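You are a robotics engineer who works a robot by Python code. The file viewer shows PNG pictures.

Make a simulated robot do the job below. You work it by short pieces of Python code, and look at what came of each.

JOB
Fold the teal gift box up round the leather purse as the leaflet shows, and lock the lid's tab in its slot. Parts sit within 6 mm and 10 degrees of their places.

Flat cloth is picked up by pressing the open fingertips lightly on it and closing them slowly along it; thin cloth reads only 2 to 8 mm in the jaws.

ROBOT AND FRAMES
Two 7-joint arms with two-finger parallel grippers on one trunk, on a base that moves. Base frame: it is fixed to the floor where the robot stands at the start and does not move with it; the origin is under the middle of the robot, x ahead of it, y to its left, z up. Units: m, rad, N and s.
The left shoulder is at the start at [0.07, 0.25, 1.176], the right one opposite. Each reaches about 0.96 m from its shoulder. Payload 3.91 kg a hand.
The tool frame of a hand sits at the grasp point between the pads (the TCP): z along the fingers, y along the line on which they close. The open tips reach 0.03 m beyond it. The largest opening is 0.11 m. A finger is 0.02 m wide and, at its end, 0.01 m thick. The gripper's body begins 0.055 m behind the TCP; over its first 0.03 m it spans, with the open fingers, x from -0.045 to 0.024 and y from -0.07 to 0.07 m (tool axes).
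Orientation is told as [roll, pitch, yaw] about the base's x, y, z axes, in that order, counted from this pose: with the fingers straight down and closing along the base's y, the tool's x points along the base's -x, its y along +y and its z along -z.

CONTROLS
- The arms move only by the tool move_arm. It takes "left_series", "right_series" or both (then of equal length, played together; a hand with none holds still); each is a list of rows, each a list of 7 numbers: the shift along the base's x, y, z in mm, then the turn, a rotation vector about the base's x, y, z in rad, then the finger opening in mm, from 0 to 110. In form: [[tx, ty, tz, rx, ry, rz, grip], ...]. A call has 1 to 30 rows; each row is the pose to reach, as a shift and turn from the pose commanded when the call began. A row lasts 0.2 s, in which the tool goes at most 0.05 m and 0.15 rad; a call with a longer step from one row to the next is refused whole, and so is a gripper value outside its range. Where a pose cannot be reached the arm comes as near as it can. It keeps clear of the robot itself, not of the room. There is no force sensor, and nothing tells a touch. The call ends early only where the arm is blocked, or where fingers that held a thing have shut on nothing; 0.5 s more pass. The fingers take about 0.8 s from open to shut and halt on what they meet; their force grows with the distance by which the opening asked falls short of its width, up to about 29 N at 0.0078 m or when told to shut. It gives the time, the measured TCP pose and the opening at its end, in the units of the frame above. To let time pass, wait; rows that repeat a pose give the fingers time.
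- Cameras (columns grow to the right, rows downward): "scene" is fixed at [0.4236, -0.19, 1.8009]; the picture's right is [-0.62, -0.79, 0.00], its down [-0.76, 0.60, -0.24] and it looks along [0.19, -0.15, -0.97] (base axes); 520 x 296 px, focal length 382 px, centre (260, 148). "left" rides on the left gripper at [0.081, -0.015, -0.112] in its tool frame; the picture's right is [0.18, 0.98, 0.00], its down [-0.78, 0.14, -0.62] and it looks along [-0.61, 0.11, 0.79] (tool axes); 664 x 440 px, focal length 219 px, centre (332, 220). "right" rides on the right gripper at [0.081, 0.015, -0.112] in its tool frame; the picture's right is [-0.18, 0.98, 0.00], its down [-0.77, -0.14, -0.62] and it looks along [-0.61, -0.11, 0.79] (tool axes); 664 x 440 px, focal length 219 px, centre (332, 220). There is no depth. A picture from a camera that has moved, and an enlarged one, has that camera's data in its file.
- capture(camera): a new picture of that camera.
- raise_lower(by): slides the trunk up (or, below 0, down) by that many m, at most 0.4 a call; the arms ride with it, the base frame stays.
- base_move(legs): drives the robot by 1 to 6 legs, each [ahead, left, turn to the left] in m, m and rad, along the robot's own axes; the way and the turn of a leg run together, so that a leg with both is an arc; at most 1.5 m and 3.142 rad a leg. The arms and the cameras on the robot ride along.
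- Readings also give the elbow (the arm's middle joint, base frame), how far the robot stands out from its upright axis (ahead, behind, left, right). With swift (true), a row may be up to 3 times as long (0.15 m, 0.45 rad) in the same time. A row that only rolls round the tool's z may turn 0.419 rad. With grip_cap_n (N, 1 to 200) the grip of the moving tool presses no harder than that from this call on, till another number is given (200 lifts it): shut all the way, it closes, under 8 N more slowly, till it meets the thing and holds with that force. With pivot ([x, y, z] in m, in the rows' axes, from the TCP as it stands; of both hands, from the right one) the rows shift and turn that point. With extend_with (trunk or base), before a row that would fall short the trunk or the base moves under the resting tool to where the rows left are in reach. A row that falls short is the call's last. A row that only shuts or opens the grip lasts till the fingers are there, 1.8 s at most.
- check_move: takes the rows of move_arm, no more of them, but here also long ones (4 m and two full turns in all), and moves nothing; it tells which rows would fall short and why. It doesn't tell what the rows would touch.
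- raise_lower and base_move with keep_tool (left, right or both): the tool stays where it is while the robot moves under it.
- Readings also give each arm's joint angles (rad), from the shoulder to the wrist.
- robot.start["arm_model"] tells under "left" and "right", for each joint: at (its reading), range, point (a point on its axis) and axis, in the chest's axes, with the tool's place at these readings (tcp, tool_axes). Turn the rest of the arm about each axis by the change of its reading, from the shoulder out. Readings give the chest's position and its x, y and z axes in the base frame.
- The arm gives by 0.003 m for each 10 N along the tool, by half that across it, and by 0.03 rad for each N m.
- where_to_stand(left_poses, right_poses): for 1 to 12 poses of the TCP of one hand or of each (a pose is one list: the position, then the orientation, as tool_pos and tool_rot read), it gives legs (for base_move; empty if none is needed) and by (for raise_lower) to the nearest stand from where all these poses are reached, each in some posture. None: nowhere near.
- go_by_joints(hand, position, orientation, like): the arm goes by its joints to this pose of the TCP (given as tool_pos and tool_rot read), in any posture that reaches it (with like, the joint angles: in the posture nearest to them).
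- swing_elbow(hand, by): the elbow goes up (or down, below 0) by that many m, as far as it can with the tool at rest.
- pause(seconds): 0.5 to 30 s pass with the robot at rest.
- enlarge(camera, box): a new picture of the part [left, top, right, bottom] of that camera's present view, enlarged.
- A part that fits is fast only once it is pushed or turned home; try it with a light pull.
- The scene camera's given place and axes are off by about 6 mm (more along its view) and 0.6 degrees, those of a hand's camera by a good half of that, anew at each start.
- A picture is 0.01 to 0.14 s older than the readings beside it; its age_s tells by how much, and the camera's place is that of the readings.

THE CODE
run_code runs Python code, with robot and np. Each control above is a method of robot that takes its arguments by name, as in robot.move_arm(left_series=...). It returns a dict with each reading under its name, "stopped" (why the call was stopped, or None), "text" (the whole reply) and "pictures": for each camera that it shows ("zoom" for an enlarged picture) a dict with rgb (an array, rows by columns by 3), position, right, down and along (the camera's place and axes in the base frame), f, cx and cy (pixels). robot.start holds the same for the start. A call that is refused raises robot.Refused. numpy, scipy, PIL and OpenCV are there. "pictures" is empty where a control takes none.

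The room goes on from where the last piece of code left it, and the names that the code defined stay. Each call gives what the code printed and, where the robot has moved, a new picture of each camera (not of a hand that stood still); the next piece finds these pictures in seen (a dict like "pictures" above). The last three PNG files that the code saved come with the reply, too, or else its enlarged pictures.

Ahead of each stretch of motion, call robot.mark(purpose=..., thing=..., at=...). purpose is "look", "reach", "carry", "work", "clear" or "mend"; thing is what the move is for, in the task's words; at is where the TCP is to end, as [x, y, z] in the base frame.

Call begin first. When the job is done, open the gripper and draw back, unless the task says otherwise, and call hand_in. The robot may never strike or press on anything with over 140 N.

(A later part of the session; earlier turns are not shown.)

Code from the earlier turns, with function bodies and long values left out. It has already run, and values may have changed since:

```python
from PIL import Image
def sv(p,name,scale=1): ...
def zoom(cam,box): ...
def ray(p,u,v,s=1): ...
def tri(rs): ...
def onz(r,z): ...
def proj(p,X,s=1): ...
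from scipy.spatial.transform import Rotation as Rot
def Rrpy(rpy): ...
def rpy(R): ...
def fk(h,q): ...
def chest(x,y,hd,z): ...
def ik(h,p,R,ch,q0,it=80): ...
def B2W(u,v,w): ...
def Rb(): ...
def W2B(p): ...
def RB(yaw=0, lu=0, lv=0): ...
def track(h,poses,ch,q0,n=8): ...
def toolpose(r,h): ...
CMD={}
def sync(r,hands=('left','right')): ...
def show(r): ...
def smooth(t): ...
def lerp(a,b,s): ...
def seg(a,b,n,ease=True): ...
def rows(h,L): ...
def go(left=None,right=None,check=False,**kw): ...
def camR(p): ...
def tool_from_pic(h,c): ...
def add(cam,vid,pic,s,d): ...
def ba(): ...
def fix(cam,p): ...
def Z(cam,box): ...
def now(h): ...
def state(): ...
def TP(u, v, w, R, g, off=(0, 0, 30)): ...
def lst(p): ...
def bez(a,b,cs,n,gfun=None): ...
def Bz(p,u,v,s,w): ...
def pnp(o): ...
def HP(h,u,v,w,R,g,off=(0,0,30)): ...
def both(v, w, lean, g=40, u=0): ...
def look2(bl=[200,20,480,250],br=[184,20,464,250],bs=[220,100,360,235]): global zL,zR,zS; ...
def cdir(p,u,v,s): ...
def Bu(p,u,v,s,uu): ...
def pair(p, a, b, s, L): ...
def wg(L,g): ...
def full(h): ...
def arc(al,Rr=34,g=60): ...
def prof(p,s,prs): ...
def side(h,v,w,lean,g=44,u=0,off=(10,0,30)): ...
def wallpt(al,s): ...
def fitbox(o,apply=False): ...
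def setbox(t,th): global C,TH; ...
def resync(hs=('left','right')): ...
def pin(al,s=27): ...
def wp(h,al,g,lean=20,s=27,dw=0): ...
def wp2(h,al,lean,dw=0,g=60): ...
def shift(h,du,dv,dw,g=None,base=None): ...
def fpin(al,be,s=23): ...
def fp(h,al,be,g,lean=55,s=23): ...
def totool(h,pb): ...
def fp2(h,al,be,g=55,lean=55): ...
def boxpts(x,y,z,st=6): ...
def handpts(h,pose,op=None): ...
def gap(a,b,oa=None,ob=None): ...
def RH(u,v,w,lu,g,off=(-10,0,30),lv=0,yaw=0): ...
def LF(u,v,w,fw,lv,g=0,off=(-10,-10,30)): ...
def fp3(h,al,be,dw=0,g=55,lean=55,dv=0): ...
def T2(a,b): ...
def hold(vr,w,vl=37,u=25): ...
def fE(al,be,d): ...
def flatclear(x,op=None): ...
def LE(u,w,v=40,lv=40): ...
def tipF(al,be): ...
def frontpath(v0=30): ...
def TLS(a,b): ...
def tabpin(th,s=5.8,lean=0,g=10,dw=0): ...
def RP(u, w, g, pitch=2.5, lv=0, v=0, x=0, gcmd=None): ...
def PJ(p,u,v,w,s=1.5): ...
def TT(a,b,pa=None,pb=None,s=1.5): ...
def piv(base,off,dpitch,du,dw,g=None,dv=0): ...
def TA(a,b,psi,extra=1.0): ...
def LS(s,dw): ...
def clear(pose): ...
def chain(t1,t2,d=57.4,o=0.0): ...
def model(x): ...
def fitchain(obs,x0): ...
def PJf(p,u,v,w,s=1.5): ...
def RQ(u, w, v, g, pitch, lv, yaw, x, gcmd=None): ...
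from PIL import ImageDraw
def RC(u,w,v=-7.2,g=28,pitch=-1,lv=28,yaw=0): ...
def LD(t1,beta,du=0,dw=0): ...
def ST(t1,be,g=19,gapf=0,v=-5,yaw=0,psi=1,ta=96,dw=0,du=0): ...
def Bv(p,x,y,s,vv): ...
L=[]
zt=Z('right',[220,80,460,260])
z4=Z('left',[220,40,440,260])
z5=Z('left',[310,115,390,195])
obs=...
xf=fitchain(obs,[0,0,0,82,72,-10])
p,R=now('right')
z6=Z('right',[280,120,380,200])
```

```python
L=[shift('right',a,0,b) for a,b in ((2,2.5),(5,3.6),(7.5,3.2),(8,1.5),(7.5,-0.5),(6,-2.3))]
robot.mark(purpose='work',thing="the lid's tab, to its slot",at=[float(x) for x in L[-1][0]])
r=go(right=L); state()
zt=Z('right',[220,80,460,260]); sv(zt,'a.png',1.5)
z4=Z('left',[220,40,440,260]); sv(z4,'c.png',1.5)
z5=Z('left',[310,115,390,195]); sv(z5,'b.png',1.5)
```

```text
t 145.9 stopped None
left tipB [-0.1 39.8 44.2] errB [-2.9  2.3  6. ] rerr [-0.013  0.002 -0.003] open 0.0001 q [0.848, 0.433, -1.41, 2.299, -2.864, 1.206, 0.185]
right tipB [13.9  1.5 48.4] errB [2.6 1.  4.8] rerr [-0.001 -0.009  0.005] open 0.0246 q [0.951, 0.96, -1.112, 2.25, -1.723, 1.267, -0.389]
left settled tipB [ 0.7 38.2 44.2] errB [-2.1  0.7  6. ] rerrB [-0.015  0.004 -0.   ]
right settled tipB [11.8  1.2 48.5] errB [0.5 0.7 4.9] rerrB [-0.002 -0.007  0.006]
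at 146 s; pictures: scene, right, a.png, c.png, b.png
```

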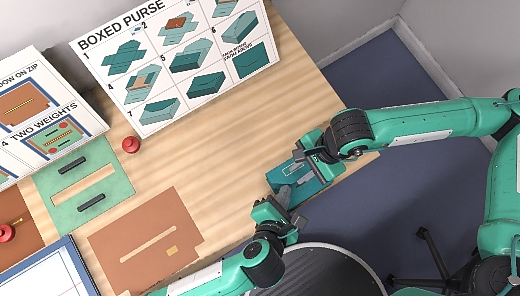

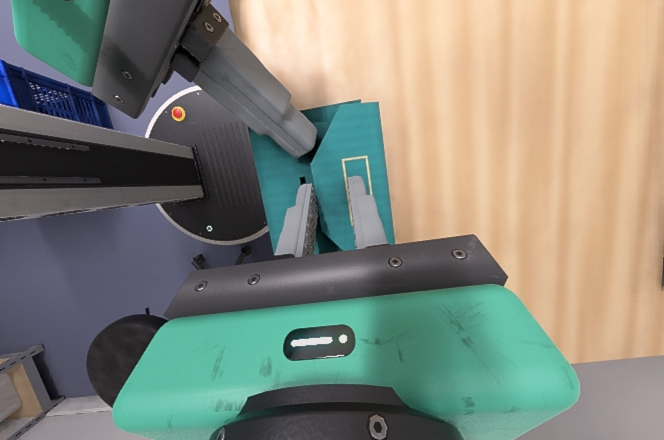

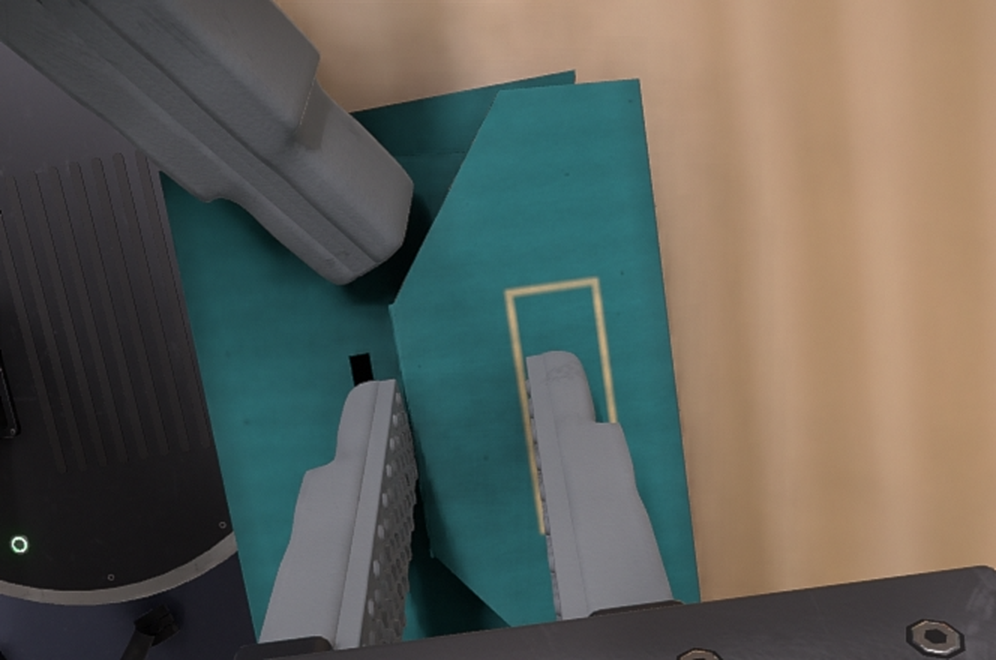

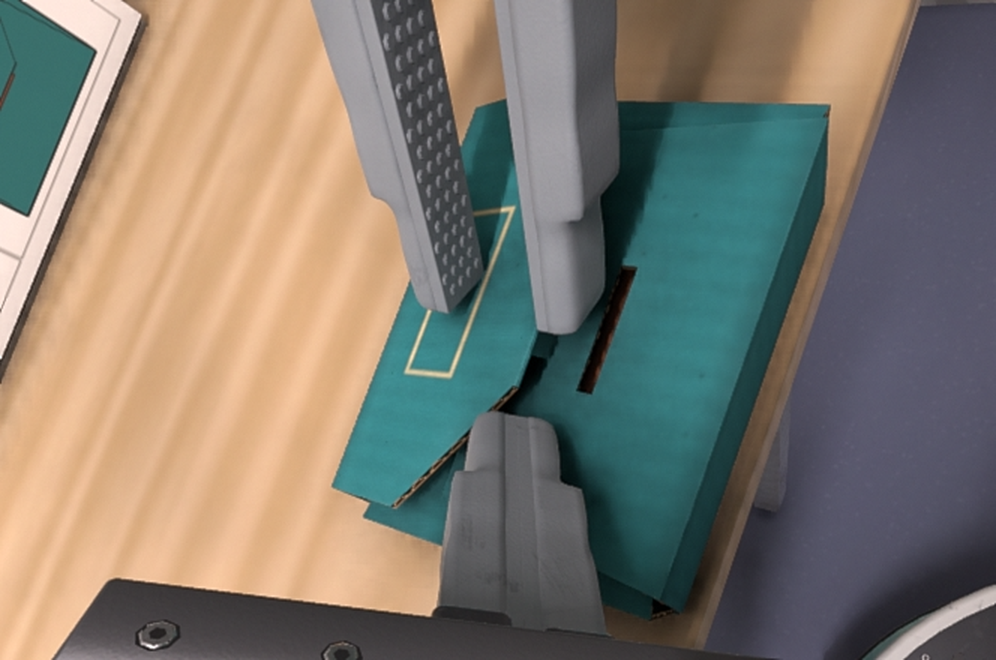

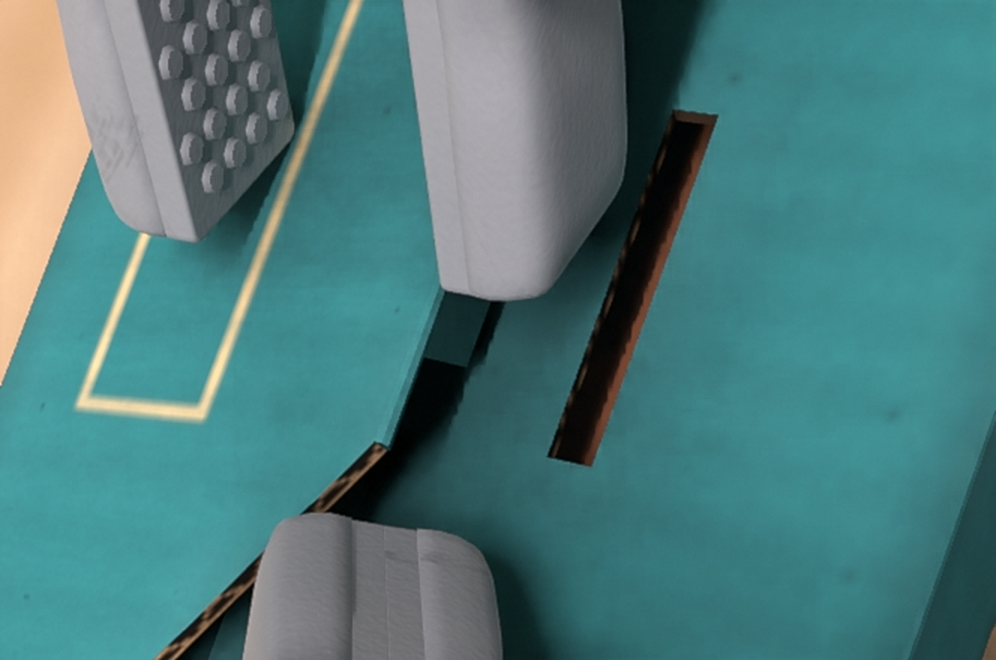

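```python
obs=[(z4,'enL',(516,389)),(z4,'shL',(394,507)),(z4,'crL',(333,487)),(z4,'crR',(477,107)),(z4,'fbR',(825,203)),(z4,'fbL',(680,610)),(z4,'sLb',(576,391)),(z4,'sLf',(592,394)),(z4,'sRb',(621,266)),(z4,'sRf',(637,268)),(zt,'enL',(392,305)),(zt,'shL',(499,91)),(zt,'enR',(433,557)),(zt,'crL',(636,79)),(zt,'sLf',(349,356)),(zt,'sLb',(369,354))]
xf=fitchain(obs,[0,0,0,76,88,-10])
print('enL',TT((516,389),(392,305),z4,zt),'crL',TT((333,487),(636,79),z4,zt))
print('tab tip L',Bv(z5,466,366,1.5,13.3+xf[1]),'root',Bv(z5,423,357,1.5,17+xf[1]))
print('slot',Bz(z5,547,457,1.5,34.8),Bz(z5,591,466,1.5,34.8),Bz(zt,349,356,1.5,34.8),Bz(zt,369,354,1.5,34.8))
print('front pad +x',TT((537,331),(393,379),z4,zt),'rear pad +x',TT((449,312),(527,357),z4,zt))
p,R=now('left')
for off in ((-10,-10,30),(-10,10,30),(10,-10,30)):
    q=W2B(p+R@np.array(off)/1000); print(off,q.round(1))
p,R=now('right')
for off in ((-10,12.3,30),(-10,-12.3,30),(10,12.3,30),(10,-12.3,30)):
    print(off,W2B(p+R@np.array(off)/1000).round(1), W2B(CMD['right'][0]+CMD['right'][1]@np.array(off)/1000).round(1))
print('finger corner b', [Bz(zt,413,185,1.5,w) for w in (42,44,46)])
```

```text
fit [  0.6  -1.9   0.1  76.1  87.3 -10.9]
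[('enL', [2.0, -3.0]), ('shL', [0.0, 1.0]), ('crL', [2.0, 3.0]), ('crR', [3.0, 2.0]), ('fbR', [-4.0, 4.0]), ('fbL', [1.0, 4.0]), ('sLb', [3.0, 2.0]), ('sLf', [2.0, 2.0]), ('sRb', [3.0, 1.0]), ('sRf', [3.0, 1.0]), ('enL', [2.0, 1.0]), ('shL', [1.0, 2.0]), ('enR', [4.0, -1.0]), ('crL', [-2.0, 2.0]), ('sLf', [5.0, 0.0]), ('sLb', [4.0, -1.0])]
enL (array([ 0.4, 24.5, 52.4]), array([0.4, 0.4])) crL (array([55.5, 61.5, 37.2]), array([0.2, 0.2]))
tab tip L [ 1.1 11.4 41.6] root [ 0.7 15.1 51.3]
slot [-7.1 16.2 34.8] [-11.7  16.2  34.8] [-13.6  16.8  34.8] [-9.1 16.5 34.8]
front pad +x (array([-1.3, 10.2, 55.7]), array([0.6, 0.6])) rear pad +x (array([25.1,  9.8, 55.7]), array([0., 0.]))
(-10, -10, 30) [10.9 47.9 42.8]
(-10, 10, 30) [-5.9 43.6 32.9]
(10, -10, 30) [ 7.4 32.8 55.5]
(-10, 12.3, 30) [24.2 -7.7 44. ] [23.5 -8.4 39.1]
(-10, -12.3, 30) [-0.4 -7.7 43.5] [-1.1 -8.2 38.8]
(10, 12.3, 30) [24.  10.  53.4] [23.5  9.3 48.5]
(10, -12.3, 30) [-0.6 10.  52.9] [-1.1  9.4 48.2]
finger corner b [array([ 7.4, 48.2, 42. ]), array([ 7.5, 47.7, 44. ]), array([ 7.7, 47.2, 46. ])]
at 146 s; pictures: none, as the robot has not moved
```

```python
L=[shift('right',a,0,b,g) for a,b,g in ((-1,-1.6,23),(-3.5,-2.8,23),(-6.3,-2.9,26),(-8.3,-2.8,26),(-8.9,-2.7,26))]
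robot.mark(purpose='work',thing="the lid's tab, to its slot",at=[float(x) for x in L[-1][0]])
r=go(right=L); state()
zt=Z('right',[220,80,460,260]); sv(zt,'a.png',1.5)
z4=Z('left',[220,40,440,260]); sv(z4,'c.png',1.5)
z5=Z('left',[310,115,390,195]); sv(z5,'b.png',1.5)
```

```text
t 147.1 stopped None
left tipB [-0.  39.9 44.1] errB [-2.9  2.3  5.9] rerr [-0.011  0.002 -0.003] open 0.0001 q [0.848, 0.433, -1.41, 2.3, -2.864, 1.206, 0.185]
right tipB [ 3.4  1.  45.9] errB [0.9 0.5 5. ] rerr [-0.001 -0.009  0.003] open 0.0253 q [0.939, 0.97, -1.115, 2.276, -1.737, 1.258, -0.374]
left settled tipB [ 0.7 38.3 44.2] errB [-2.2  0.7  6. ] rerrB [-0.014  0.004 -0.   ]
right settled tipB [ 4.3  2.5 44.9] errB [1.8 2.  4. ] rerrB [-0.003 -0.008  0.003]
at 147 s; pictures: scene, right, a.png, c.png, b.png
```

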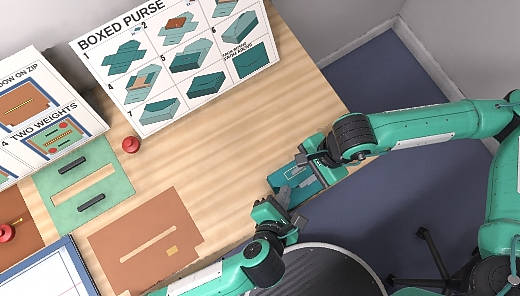

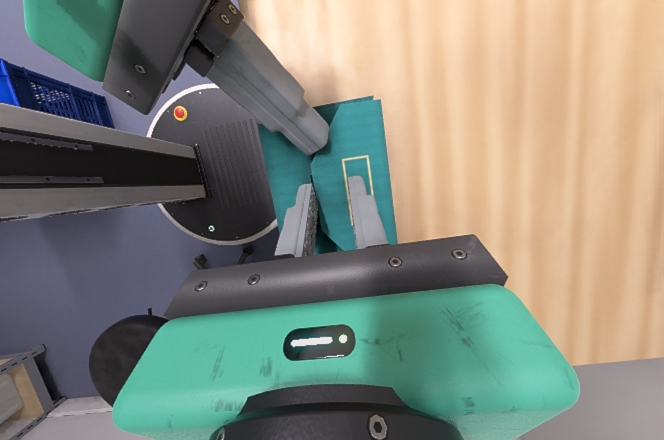

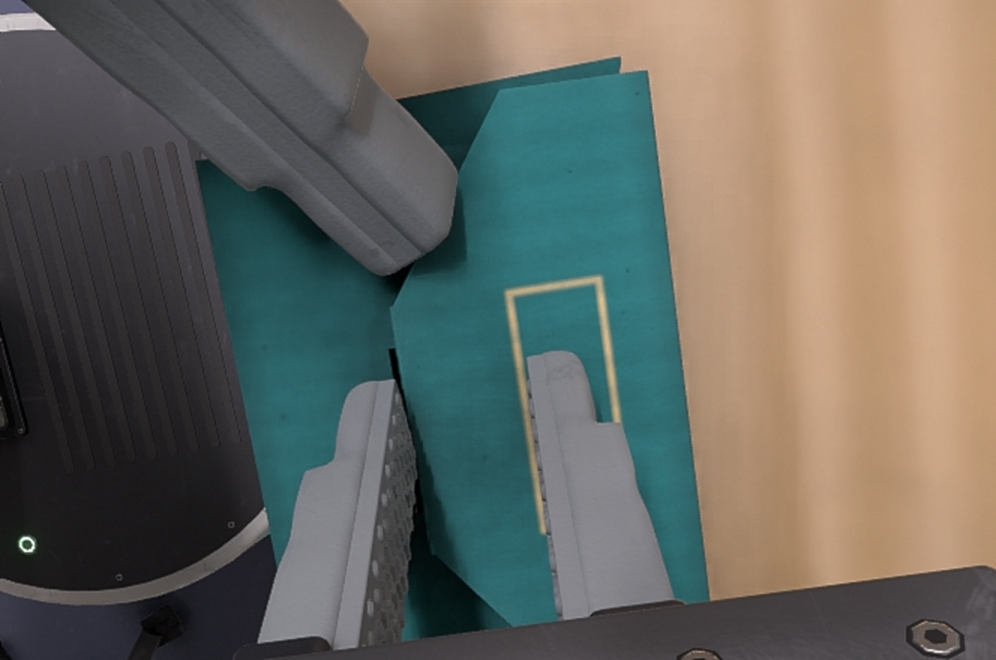

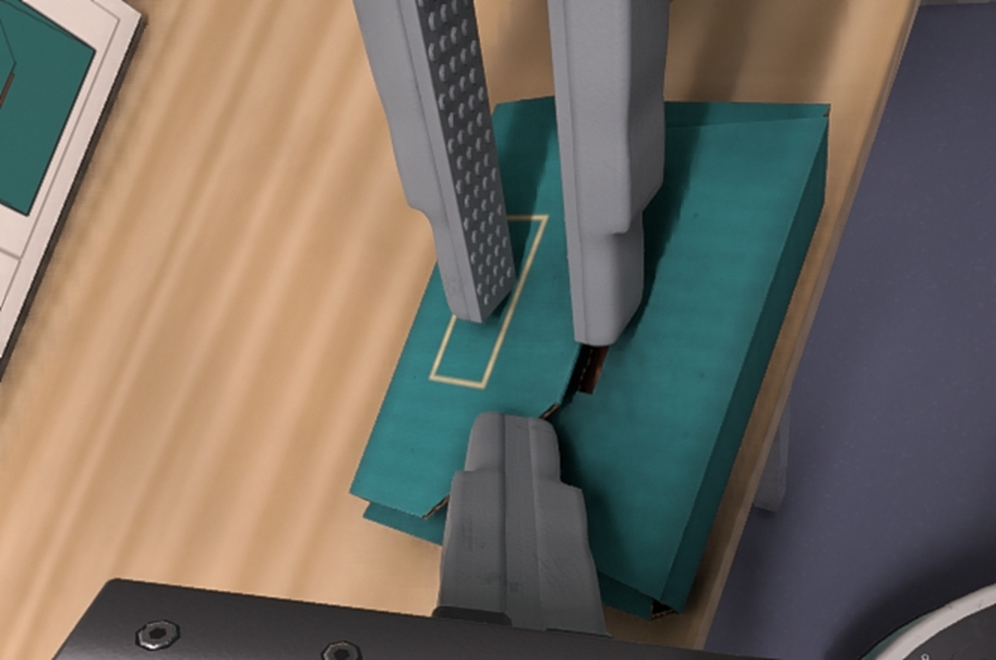

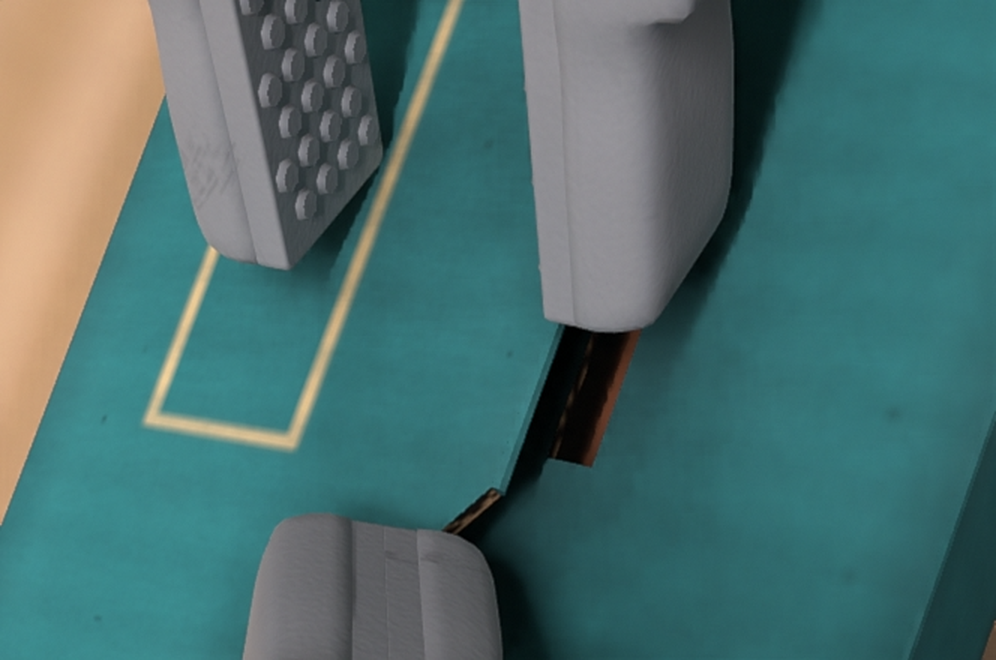

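```python
def svb(p,name,scale=1.5,gam=0.45):
    a=np.asarray(p['rgb']).astype(float)/255; q=dict(p); q['rgb']=(255*a**gam).clip(0,255); sv(q,name,scale)
z7=Z('left',[338,140,372,174]); svb(z7,'b.png')
z6=Z('right',[295,150,345,200]); svb(z6,'a.png',gam=0.6)
obs=[(z4,'enL',(556,405)),(z4,'shL',(426,517)),(z4,'crL',(351,493)),(z4,'crR',(497,104)),(z4,'fbR',(825,203)),(z4,'fbL',(680,610)),(z4,'sLb',(576,391)),(z4,'sLf',(592,394)),(zt,'enL',(393,307)),(zt,'shL',(499,90)),(zt,'enR',(434,554)),(zt,'crL',(645,71)),(zt,'sLf',(388,349))]
xf=fitchain(obs,[0,0,0,84,83,-10])
print('enL',TT((556,405),(393,307),z4,zt),'crL',TT((351,493),(645,71),z4,zt))
print('slot',Bz(z5,547,457,1.5,34.8),Bz(z5,591,466,1.5,34.8),Bz(zt,388,349,1.5,34.8))
```

```text
fit [ 0.3 -1.3  0.  86.1 85.3 -9.8]
[('enL', [-0.0, 1.0]), ('shL', [-5.0, 2.0]), ('crL', [-2.0, 3.0]), ('crR', [-1.0, 4.0]), ('fbR', [-4.0, 6.0]), ('fbL', [1.0, 6.0]), ('sLb', [-1.0, 3.0]), ('sLf', [-2.0, 4.0]), ('enL', [-0.0, 5.0]), ('shL', [1.0, 6.0]), ('enR', [2.0, 3.0]), ('crL', [-3.0, 4.0]), ('sLf', [0.0, 4.0])]
enL (array([-7.8, 25. , 45.8]), array([0.5, 0.5])) crL (array([49. , 62.1, 37.1]), array([0.9, 0.9]))
slot [-7.2 16.3 34.8] [-11.8  16.2  34.8] [-11.6  18.   34.8]
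at 147 s; pictures: b.png, a.png
```

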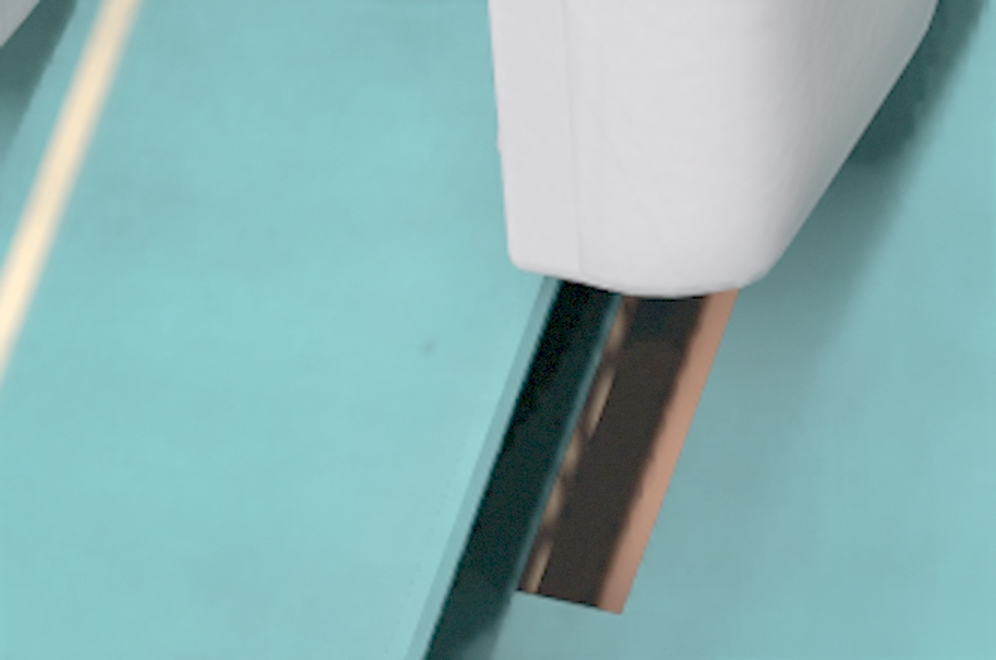

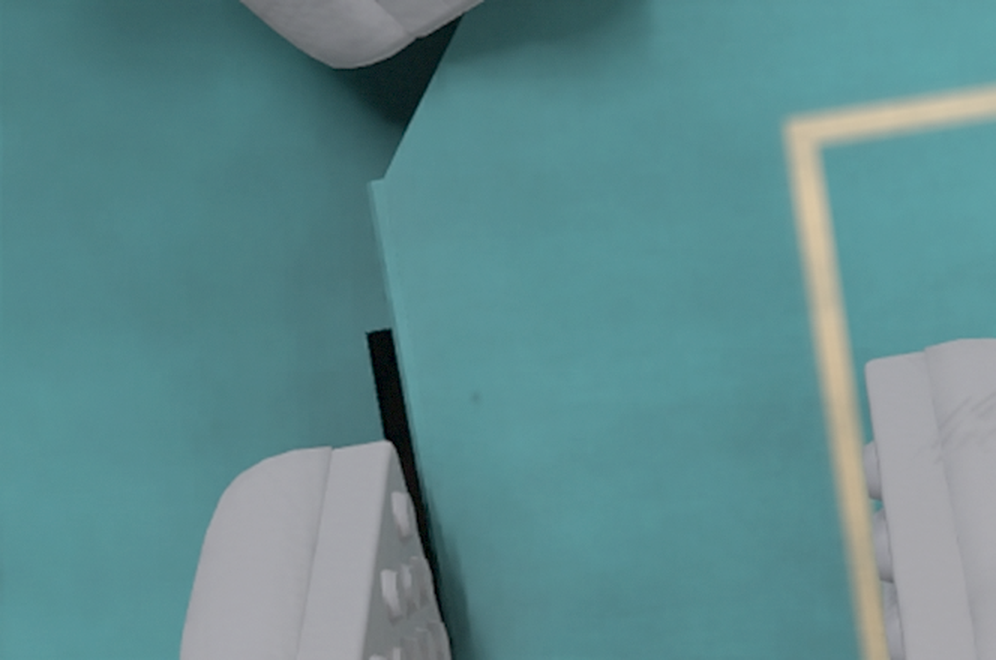

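```python
bl=[CMD['left'][0].copy(),CMD['left'][1].copy(),CMD['left'][2]]
offc=np.array([-7,7,27])/1000
def LR(dl,df,dy,s=1,dw=0):
    rv=Rb()@np.radians([-dl,-df,dy])*s; R=Rot.from_rotvec(rv).as_matrix()@bl[1]
    roll=np.cross(rv,[0,0,0.003])
    return [bl[0]+bl[1]@offc+roll+np.array([0,0,dw*s/1000])-R@offc,R,0]
for a in ((0,0,0),(8,0,0),(10,0,0),(10,-2,0),(10,2,0),(10,0,6),(12,-3,8),(6,4,0)):
    P_=LR(*a); H=handpts('left',P_); z=Rb().T@P_[1][:,2]
    far=H[np.linalg.norm(H[:,:2]-[0,40],axis=1)>50]
    print(a,'headroom',round(-(z[0]*11-z[1]*2)/z[2],1),'low',far[far[:,2].argmin()].round(0),robot.check_move(left_series=rows('left',[LR(*a,s) for s in (.25,.5,.75,1)]))['text'][:90])
```

```text
(0, 0, 0) headroom 11.3 low [-93. 109.  25.] every row is in reach
(8, 0, 0) headroom 13.6 low [-93. 108.  16.] left hand would fall short: row 2, 3, 4 (row 2: joint 5 at its end (1 is at the shoulder);
(10, 0, 0) headroom 14.4 low [-93. 108.  14.] left hand would fall short: row 2, 3, 4 (row 2: joint 5 at its end (1 is at the shoulder);
(10, -2, 0) headroom 13.5 low [-93. 108.  17.] every row is in reach
(10, 2, 0) headroom 15.4 low [-93. 107.  11.] left hand would fall short: row 2, 3, 4 (row 2: joint 5 at its end (1 is at the shoulder);
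(10, 0, 6) headroom 15.5 low [-99.  98.  15.] left hand would fall short: row 1, 2, 3, 4 (row 1: joint 5 at its end (1 is at the shoulde
(12, -3, 8) headroom 15.2 low [-101.   94.   18.] left hand would fall short: row 1, 2, 3, 4 (row 1: joint 5 at its end (1 is at the shoulde
(6, 4, 0) headroom 14.8 low [-92. 108.  12.] left hand would fall short: row 2, 3, 4 (row 2: joint 5 at its end (1 is at the shoulder);
at 147 s; pictures: scene
```

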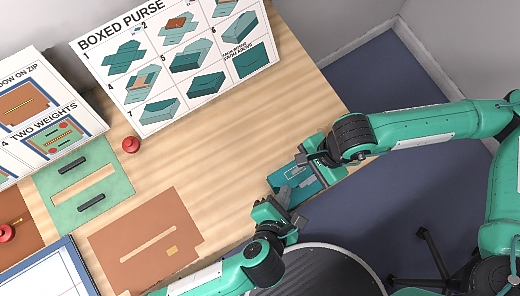

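```python
L=[shift('right',0.5,0,1.0),shift('right',0.6,0,1.6)]
robot.mark(purpose='mend',thing="the lid's tab (let it swing upright)",at=[float(x) for x in L[-1][0]])
r=go(right=L); state()
z5=Z('left',[310,115,390,195]); svb(z5,'b.png',gam=0.6)
z6=Z('right',[280,120,380,200]); svb(z6,'a.png',gam=0.7)
```

```text
t 147.7 stopped None
left tipB [-0.1 39.8 44.4] errB [-2.9  2.3  6.2] rerr [-0.013  0.002 -0.003] open 0.0001 q [0.848, 0.433, -1.41, 2.3, -2.864, 1.206, 0.185]
right tipB [ 2.9  1.1 46.3] errB [-0.   0.5  3.8] rerr [ 0.001 -0.006  0.006] open 0.0246 q [0.941, 0.97, -1.115, 2.276, -1.733, 1.26, -0.374]
left settled tipB [ 0.6 38.2 44.4] errB [-2.2  0.7  6.2] rerrB [-0.015  0.004 -0.001]
right settled tipB [ 2.3  2.3 45.8] errB [-0.6  1.8  3.3] rerrB [-0.002 -0.003  0.005]
at 148 s; pictures: scene, b.png, a.png
```

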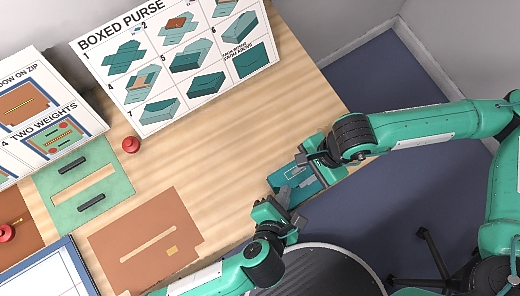

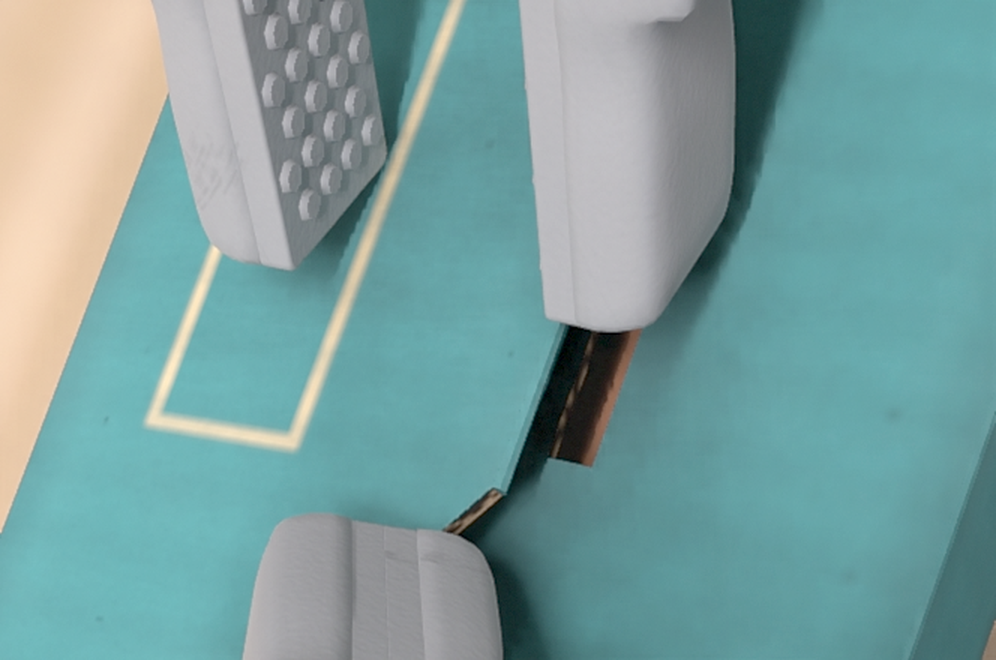

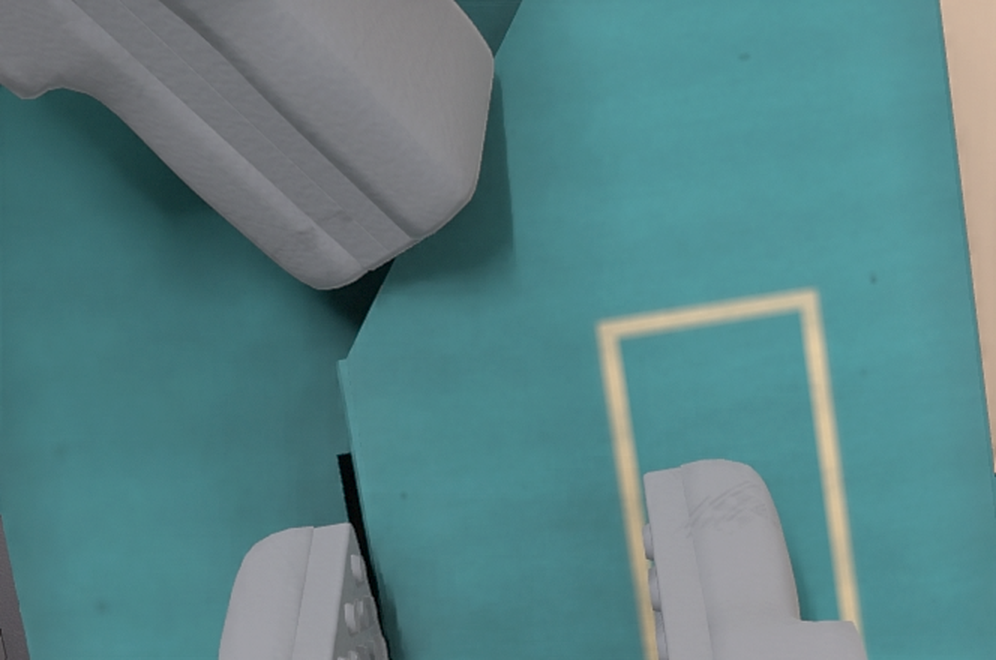

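```python
z4=Z('left',[270,60,410,250]); svb(z4,'c.png',1.5,0.7)
print(z4['rgb'].shape)
z7=Z('left',[338,140,372,174]); svb(z7,'b.png',gam=0.3)
zt=Z('right',[260,85,400,200]); svb(zt,'a.png',1.5,0.7)
print('end corner on v',[Bv(z5,497,491,1.5,v) for v in (23.2,23.7,24.2)],'cam',W2B(z5['position']).round(0))
print('slot',Bz(z5,547,457,1.5,34.8),Bz(z5,591,466,1.5,34.8))
print('right: slot',Bz(z6,337,455,1.5,34.8),'end',[Bz(z6,342,360,1.5,w) for w in (42,44,46)],'cam',W2B(z6['position']).round(0))
```

```text
(440, 664, 3)
end corner on v [array([-7.2, 23.2, 43.2]), array([-7.9, 23.7, 44.8]), array([-8.6, 24.2, 46.4])] cam [-75.  70. 194.]
slot [-7.1 16.2 34.8] [-11.8  16.1  34.8]
right: slot [-13.4  17.8  34.8] end [array([-10.3,  25.8,  42. ]), array([-10. ,  25.6,  44. ]), array([-9.7, 25.4, 46. ])] cam [ 13.   7. 213.]
at 148 s; pictures: c.png, b.png, a.png
```

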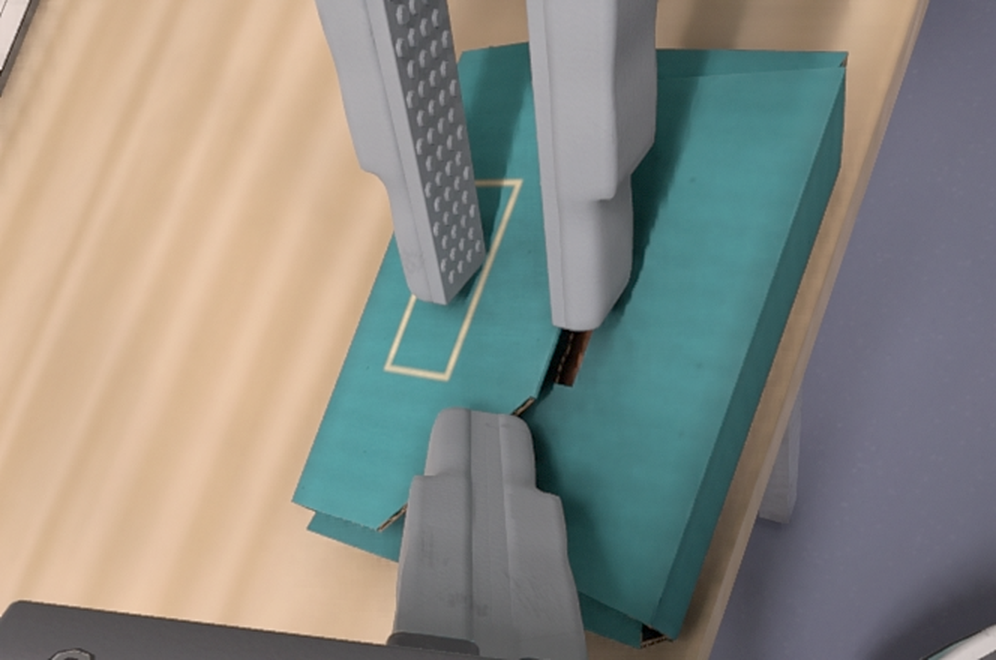

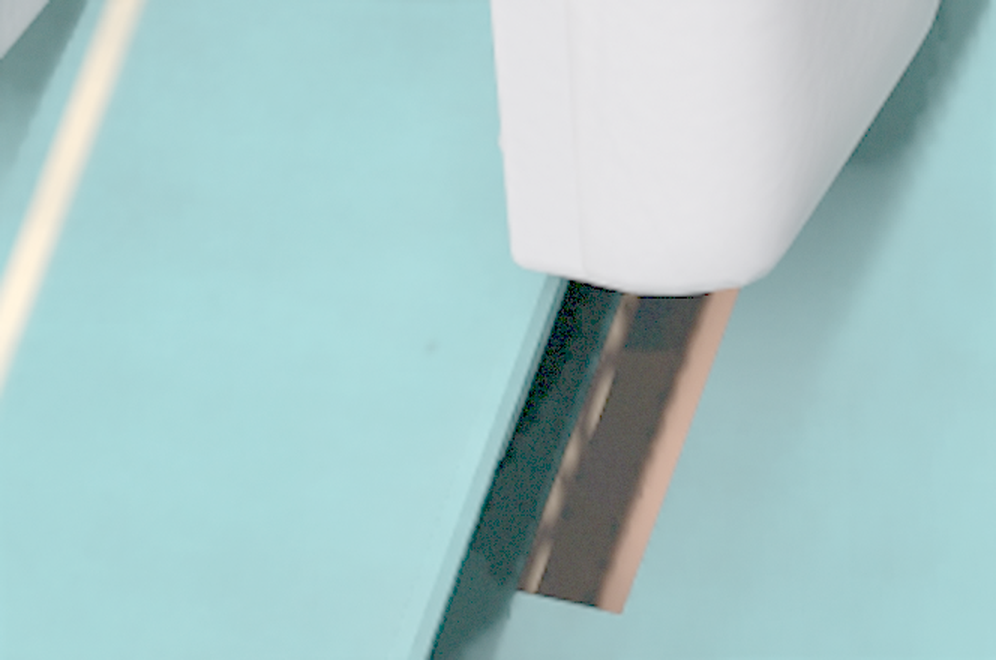

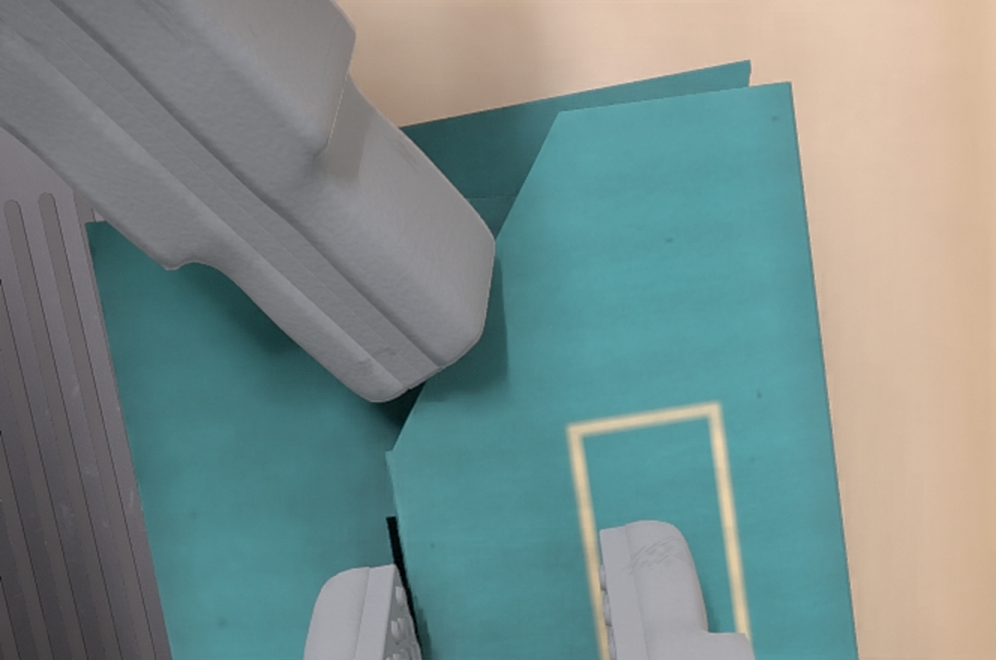

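```python
for a in ((12,-3,0),(14,-3,0),(14,-4,0),(16,-5,0),(12,-1,-6),(14,-1,-8),(14,-6,5),(12,1,-12),(16,-3,-5)):
    P_=LR(*a); H=handpts('left',P_); z=Rb().T@P_[1][:,2]
    far=H[(np.linalg.norm(H[:,:2]-[0,40],axis=1)>50)&(H[:,0]>-62)]
    print(a,'headroom',round(-(z[0]*11-z[1]*2)/z[2],1),round(-(z[0]*13+z[1]*1)/z[2],1),'low',far[far[:,2].argmin()].round(0),robot.check_move(left_series=rows('left',[LR(*a,s) for s in (.25,.5,.75,1)]))['text'][:70])
z=Rb().T@bl[1][:,2]; print(round(-(z[0]*13+z[1]*1)/z[2],1))
```

```text
(12, -3, 0) headroom 13.8 11.3 low [-57. 120.  33.] every row is in reach
(14, -3, 0) headroom 14.7 11.9 low [-57. 120.  31.] every row is in reach
(14, -4, 0) headroom 14.2 11.4 low [-57. 120.  32.] every row is in reach
(16, -5, 0) headroom 14.6 11.6 low [-57. 121.  30.] every row is in reach
(12, -1, -6) headroom 13.4 10.2 low [-60. 123.  26.] every row is in reach
(14, -1, -8) headroom 13.8 10.1 low [-57. 124.  23.] every row is in reach
(14, -6, 5) headroom 14.2 11.9 low [-58. 118.  36.] left hand would fall short: row 1, 2, 3 (row 1: joint 5 at its end (1 
(12, 1, -12) headroom 12.8 8.9 low [-62. 126.  17.] every row is in reach
(16, -3, -5) headroom 14.5 10.9 low [-61. 122.  23.] every row is in reach
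9.9
at 148 s; pictures: scene
```

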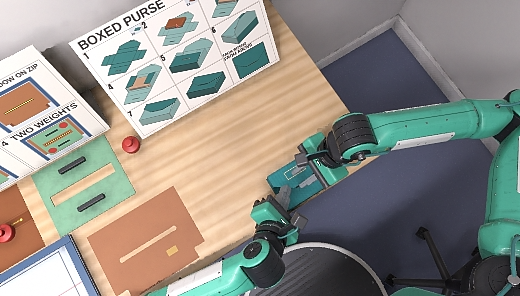

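```python
L_=[LR(14,-3.3,0,s) for s in (0.1,0.32,0.58,0.82,0.96,1)]
R_=[shift('right',0,0,b) for b in (0,0.2,0.5,0.9,1.2,1.3)]
ck=robot.check_move(left_series=rows('left',L_),right_series=rows('right',R_)); print(ck['text'],gap(L_[-1],R_[-1],0,25))
if 'short' not in ck['text']:
    robot.mark(purpose='mend',thing="the lid's tab (let it swing upright)",at=[float(x) for x in L_[-1][0]])
    r=go(left=L_,right=R_); state()
    z5=Z('left',[310,115,390,195]); svb(z5,'b.png',gam=0.6)
    z6=Z('right',[280,120,380,200]); svb(z6,'a.png',gam=0.7)
```

```text
every row is in reach (22.5, [-10.0, 9.0, 48.0])
t 149.3 stopped None
left tipB [ 1.3 40.8 45.9] errB [-2.   1.   6.9] rerr [-0.009  0.005 -0.006] open 0.0001 q [0.419, 0.419, -1.044, 2.29, -2.822, 1.0, -0.11]
right tipB [ 4.   2.3 47.3] errB [1.  1.8 3.5] rerr [ 0.001 -0.005  0.005] open 0.0272 q [0.941, 0.969, -1.114, 2.271, -1.73, 1.262, -0.375]
left settled tipB [ 1.1 41.5 44.4] errB [-2.3  1.6  5.4] rerrB [-0.01   0.005 -0.   ]
right settled tipB [ 4.5  1.6 46.1] errB [1.5 1.2 2.3] rerrB [-0.004 -0.003  0.004]
at 150 s; pictures: scene, left, b.png, a.png
```

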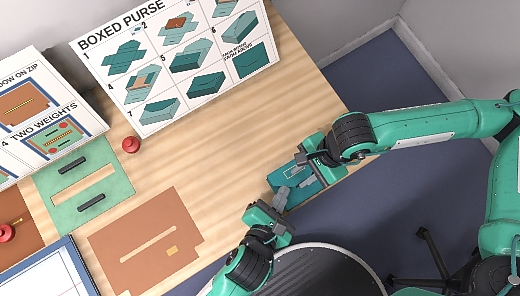

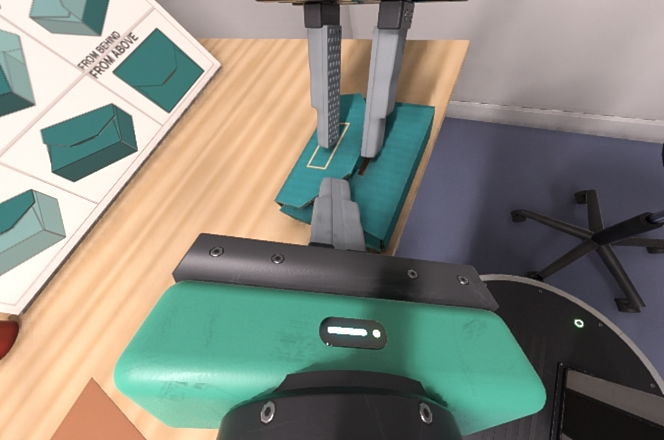

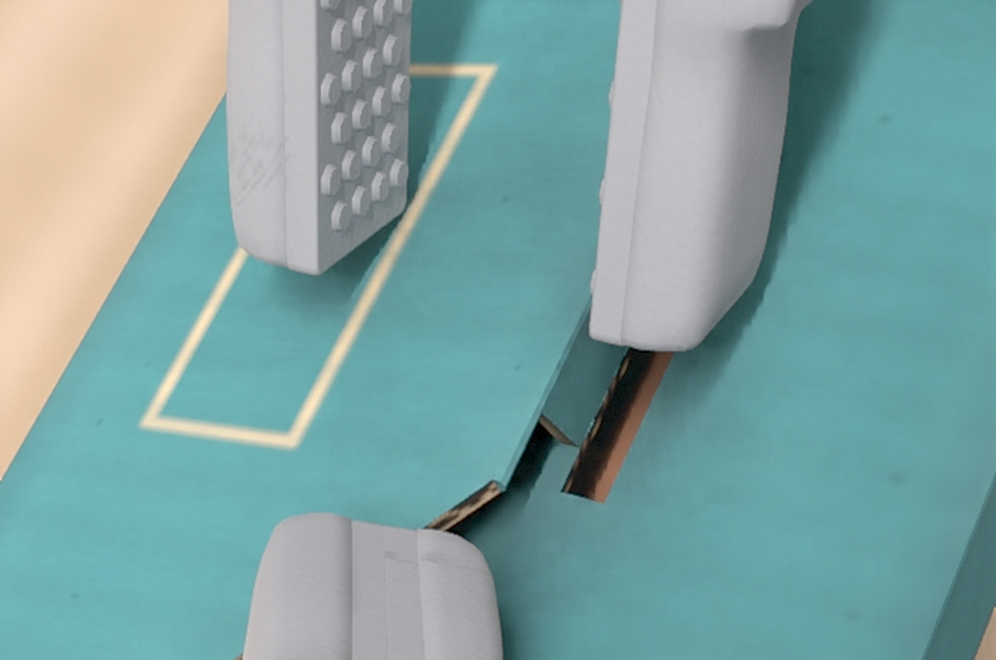

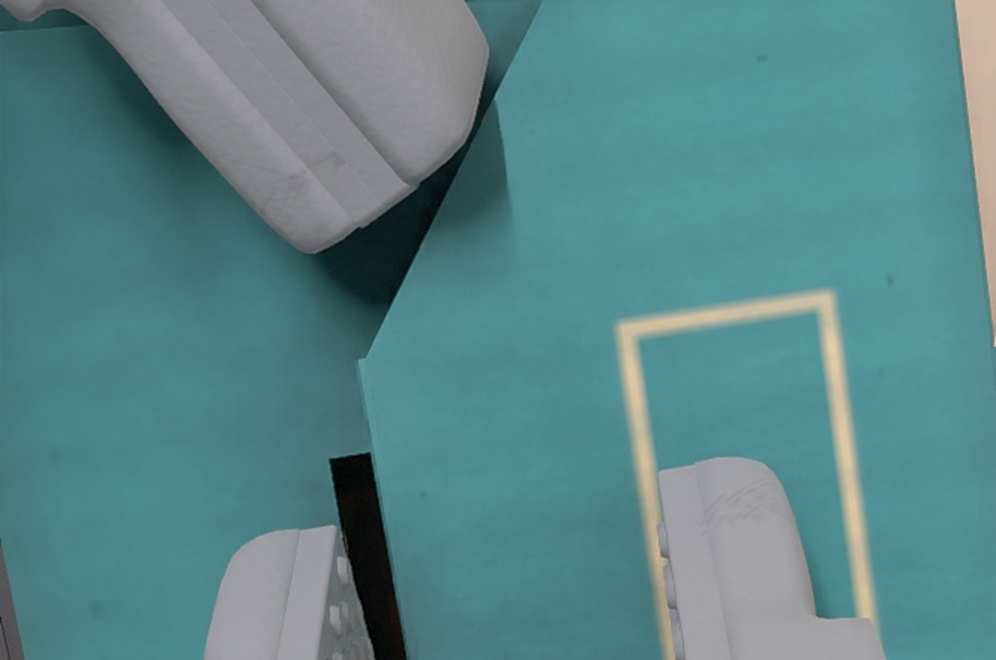

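```python
sb=Bz(z5,561,492,1.5,34.8); sf=Bz(z5,605,503,1.5,34.8); print('slot',sb,sf)
print('tab tip outer',[Bv(z5,579,447,1.5,sb[1]-d) for d in (4.7,5.1,5.5)],'lid end',[Bv(z5,499,484,1.5,sb[1]+d) for d in (7.2,7.6,8.0)])
print('right: slot',Bz(z6,329,458,1.5,34.8),Bz(z6,370,453,1.5,34.8),'end outer',Bz(z6,358,360,1.5,46),'cam',W2B(z6['position']).round(0),W2B(z5['position']).round(0))
```

```text
slot [-7.6 17.6 34.8] [-12.3  17.6  34.8]
tab tip outer [array([-7.8, 12.9, 36.1]), array([-7.5, 12.5, 35.5]), array([-7.3, 12.1, 34.9])] lid end [array([-5.7, 24.8, 45.5]), array([-6. , 25.2, 46.2]), array([-6.3, 25.6, 46.9])]
right: slot [-12.1  17.   34.8] [-8.1 16.8 34.8] end outer [-6.2 24.5 46. ] cam [ 16.   7. 213.] [-66. 109. 186.]
at 150 s; pictures: none, as the robot has not moved
```

```python
L=[shift('right',-0.8,0,0.7),shift('right',-2.5,0,0.9),shift('right',-3.4,0,0.8)]
robot.mark(purpose='work',thing="the lid's tab, to its slot",at=[float(x) for x in L[-1][0]])
r=go(right=L); state()
z5=Z('left',[310,115,390,195]); svb(z5,'b.png',gam=0.6)
z6=Z('right',[280,120,380,200]); svb(z6,'a.png',gam=0.7)
```

```text
t 150.4 stopped None
left tipB [ 1.1 40.8 45.9] errB [-2.3  0.9  6.9] rerr [-0.01   0.004 -0.003] open 0.0001 q [0.419, 0.419, -1.044, 2.292, -2.822, 1.004, -0.108]
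right tipB [ 0.8  1.2 47.9] errB [1.3 0.6 3.3] rerr [ 0.002 -0.005  0.004] open 0.0273 q [0.939, 0.972, -1.114, 2.281, -1.733, 1.26, -0.37]
left settled tipB [ 0.8 41.5 44.3] errB [-2.5  1.6  5.3] rerrB [-0.01   0.005 -0.001]
right settled tipB [ 1.1  3.3 47.8] errB [1.5 2.8 3.1] rerrB [ 0.001 -0.005  0.004]
at 150 s; pictures: scene, right, b.png, a.png
```

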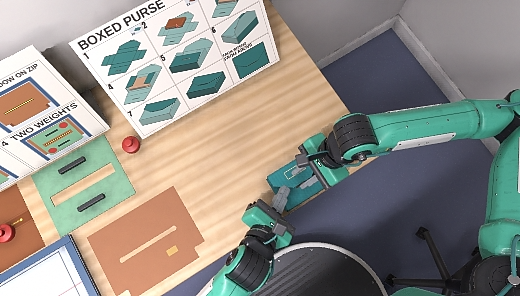

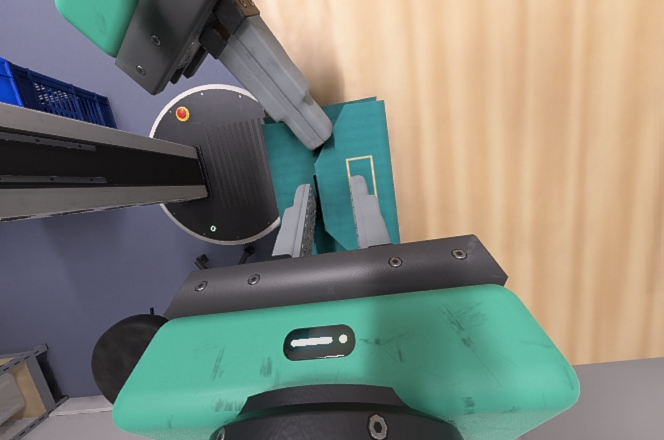

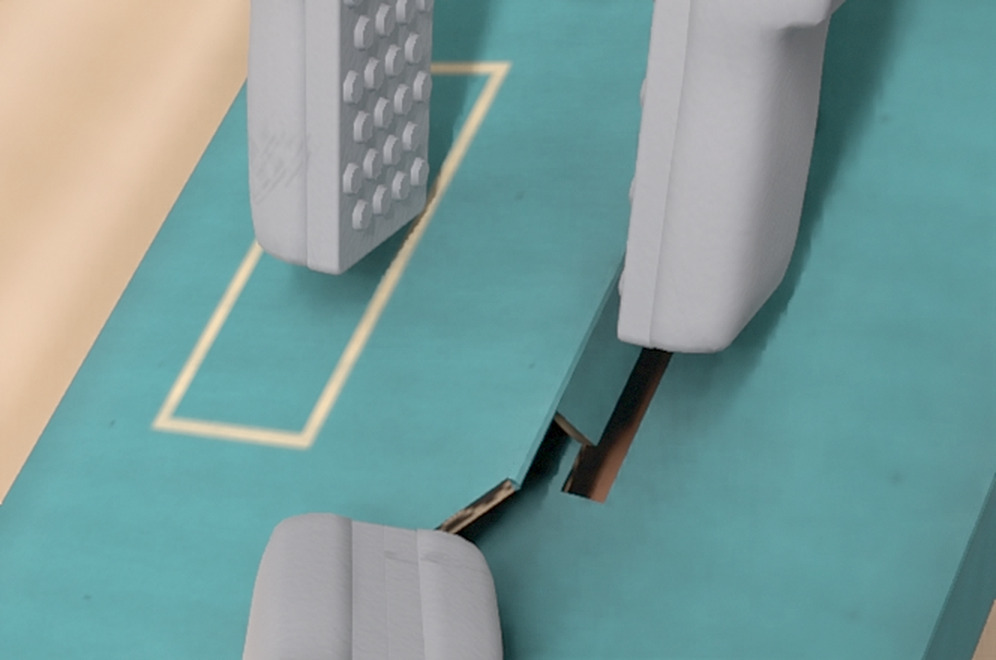

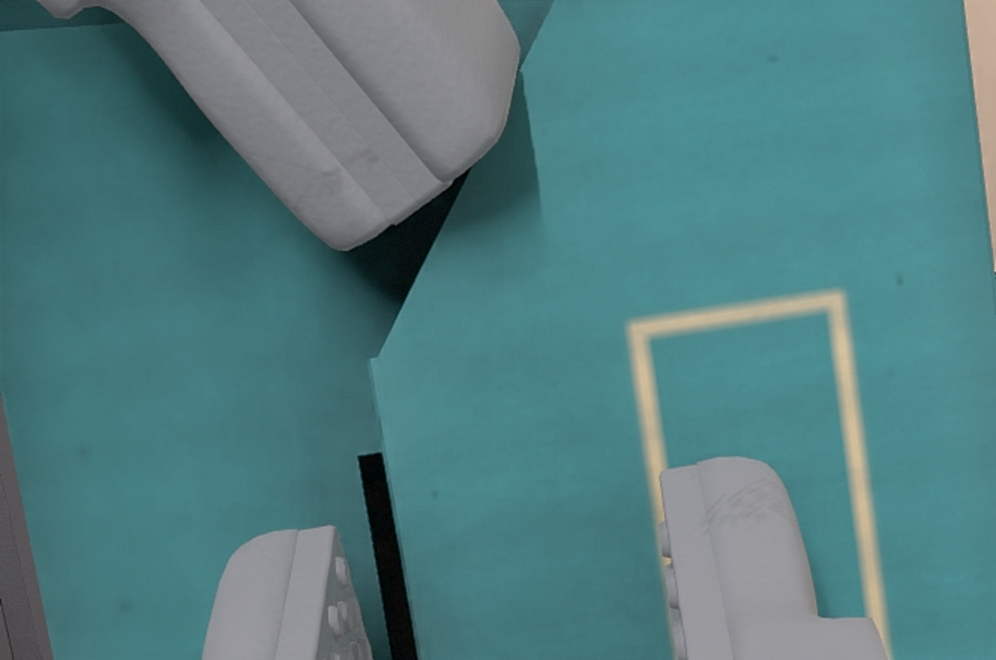

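```python
sb=Bz(z5,561,492,1.5,34.8); sf=Bz(z5,605,503,1.5,34.8); print('slot',sb,sf)
print('tab tip outer',[Bv(z5,595,447,1.5,sb[1]-d) for d in (4.7,5.1,5.5)],'lid end',[Bv(z5,514,482,1.5,sb[1]+d) for d in (7.2,7.6,8.0)])
print('right: slot',Bz(z6,358,456,1.5,34.8),'end outer',Bz(z6,370,359,1.5,47))
z7=Z('left',[338,150,372,184]); svb(z7,'b.png',gam=0.6)
z8=Z('right',[310,112,354,156]); svb(z8,'a.png',gam=0.7)
```

```text
slot [-7.9 17.7 34.8] [-12.7  17.7  34.8]
tab tip outer [array([-9.9, 13. , 36.7]), array([-9.7, 12.6, 36.1]), array([-9.5, 12.2, 35.5])] lid end [array([-7.8, 24.9, 46.5]), array([-8. , 25.3, 47.1]), array([-8.3, 25.7, 47.8])]
right: slot [-12.9  18.6  34.8] end outer [-8.6 26.2 47. ]
at 150 s; pictures: b.png, a.png
```

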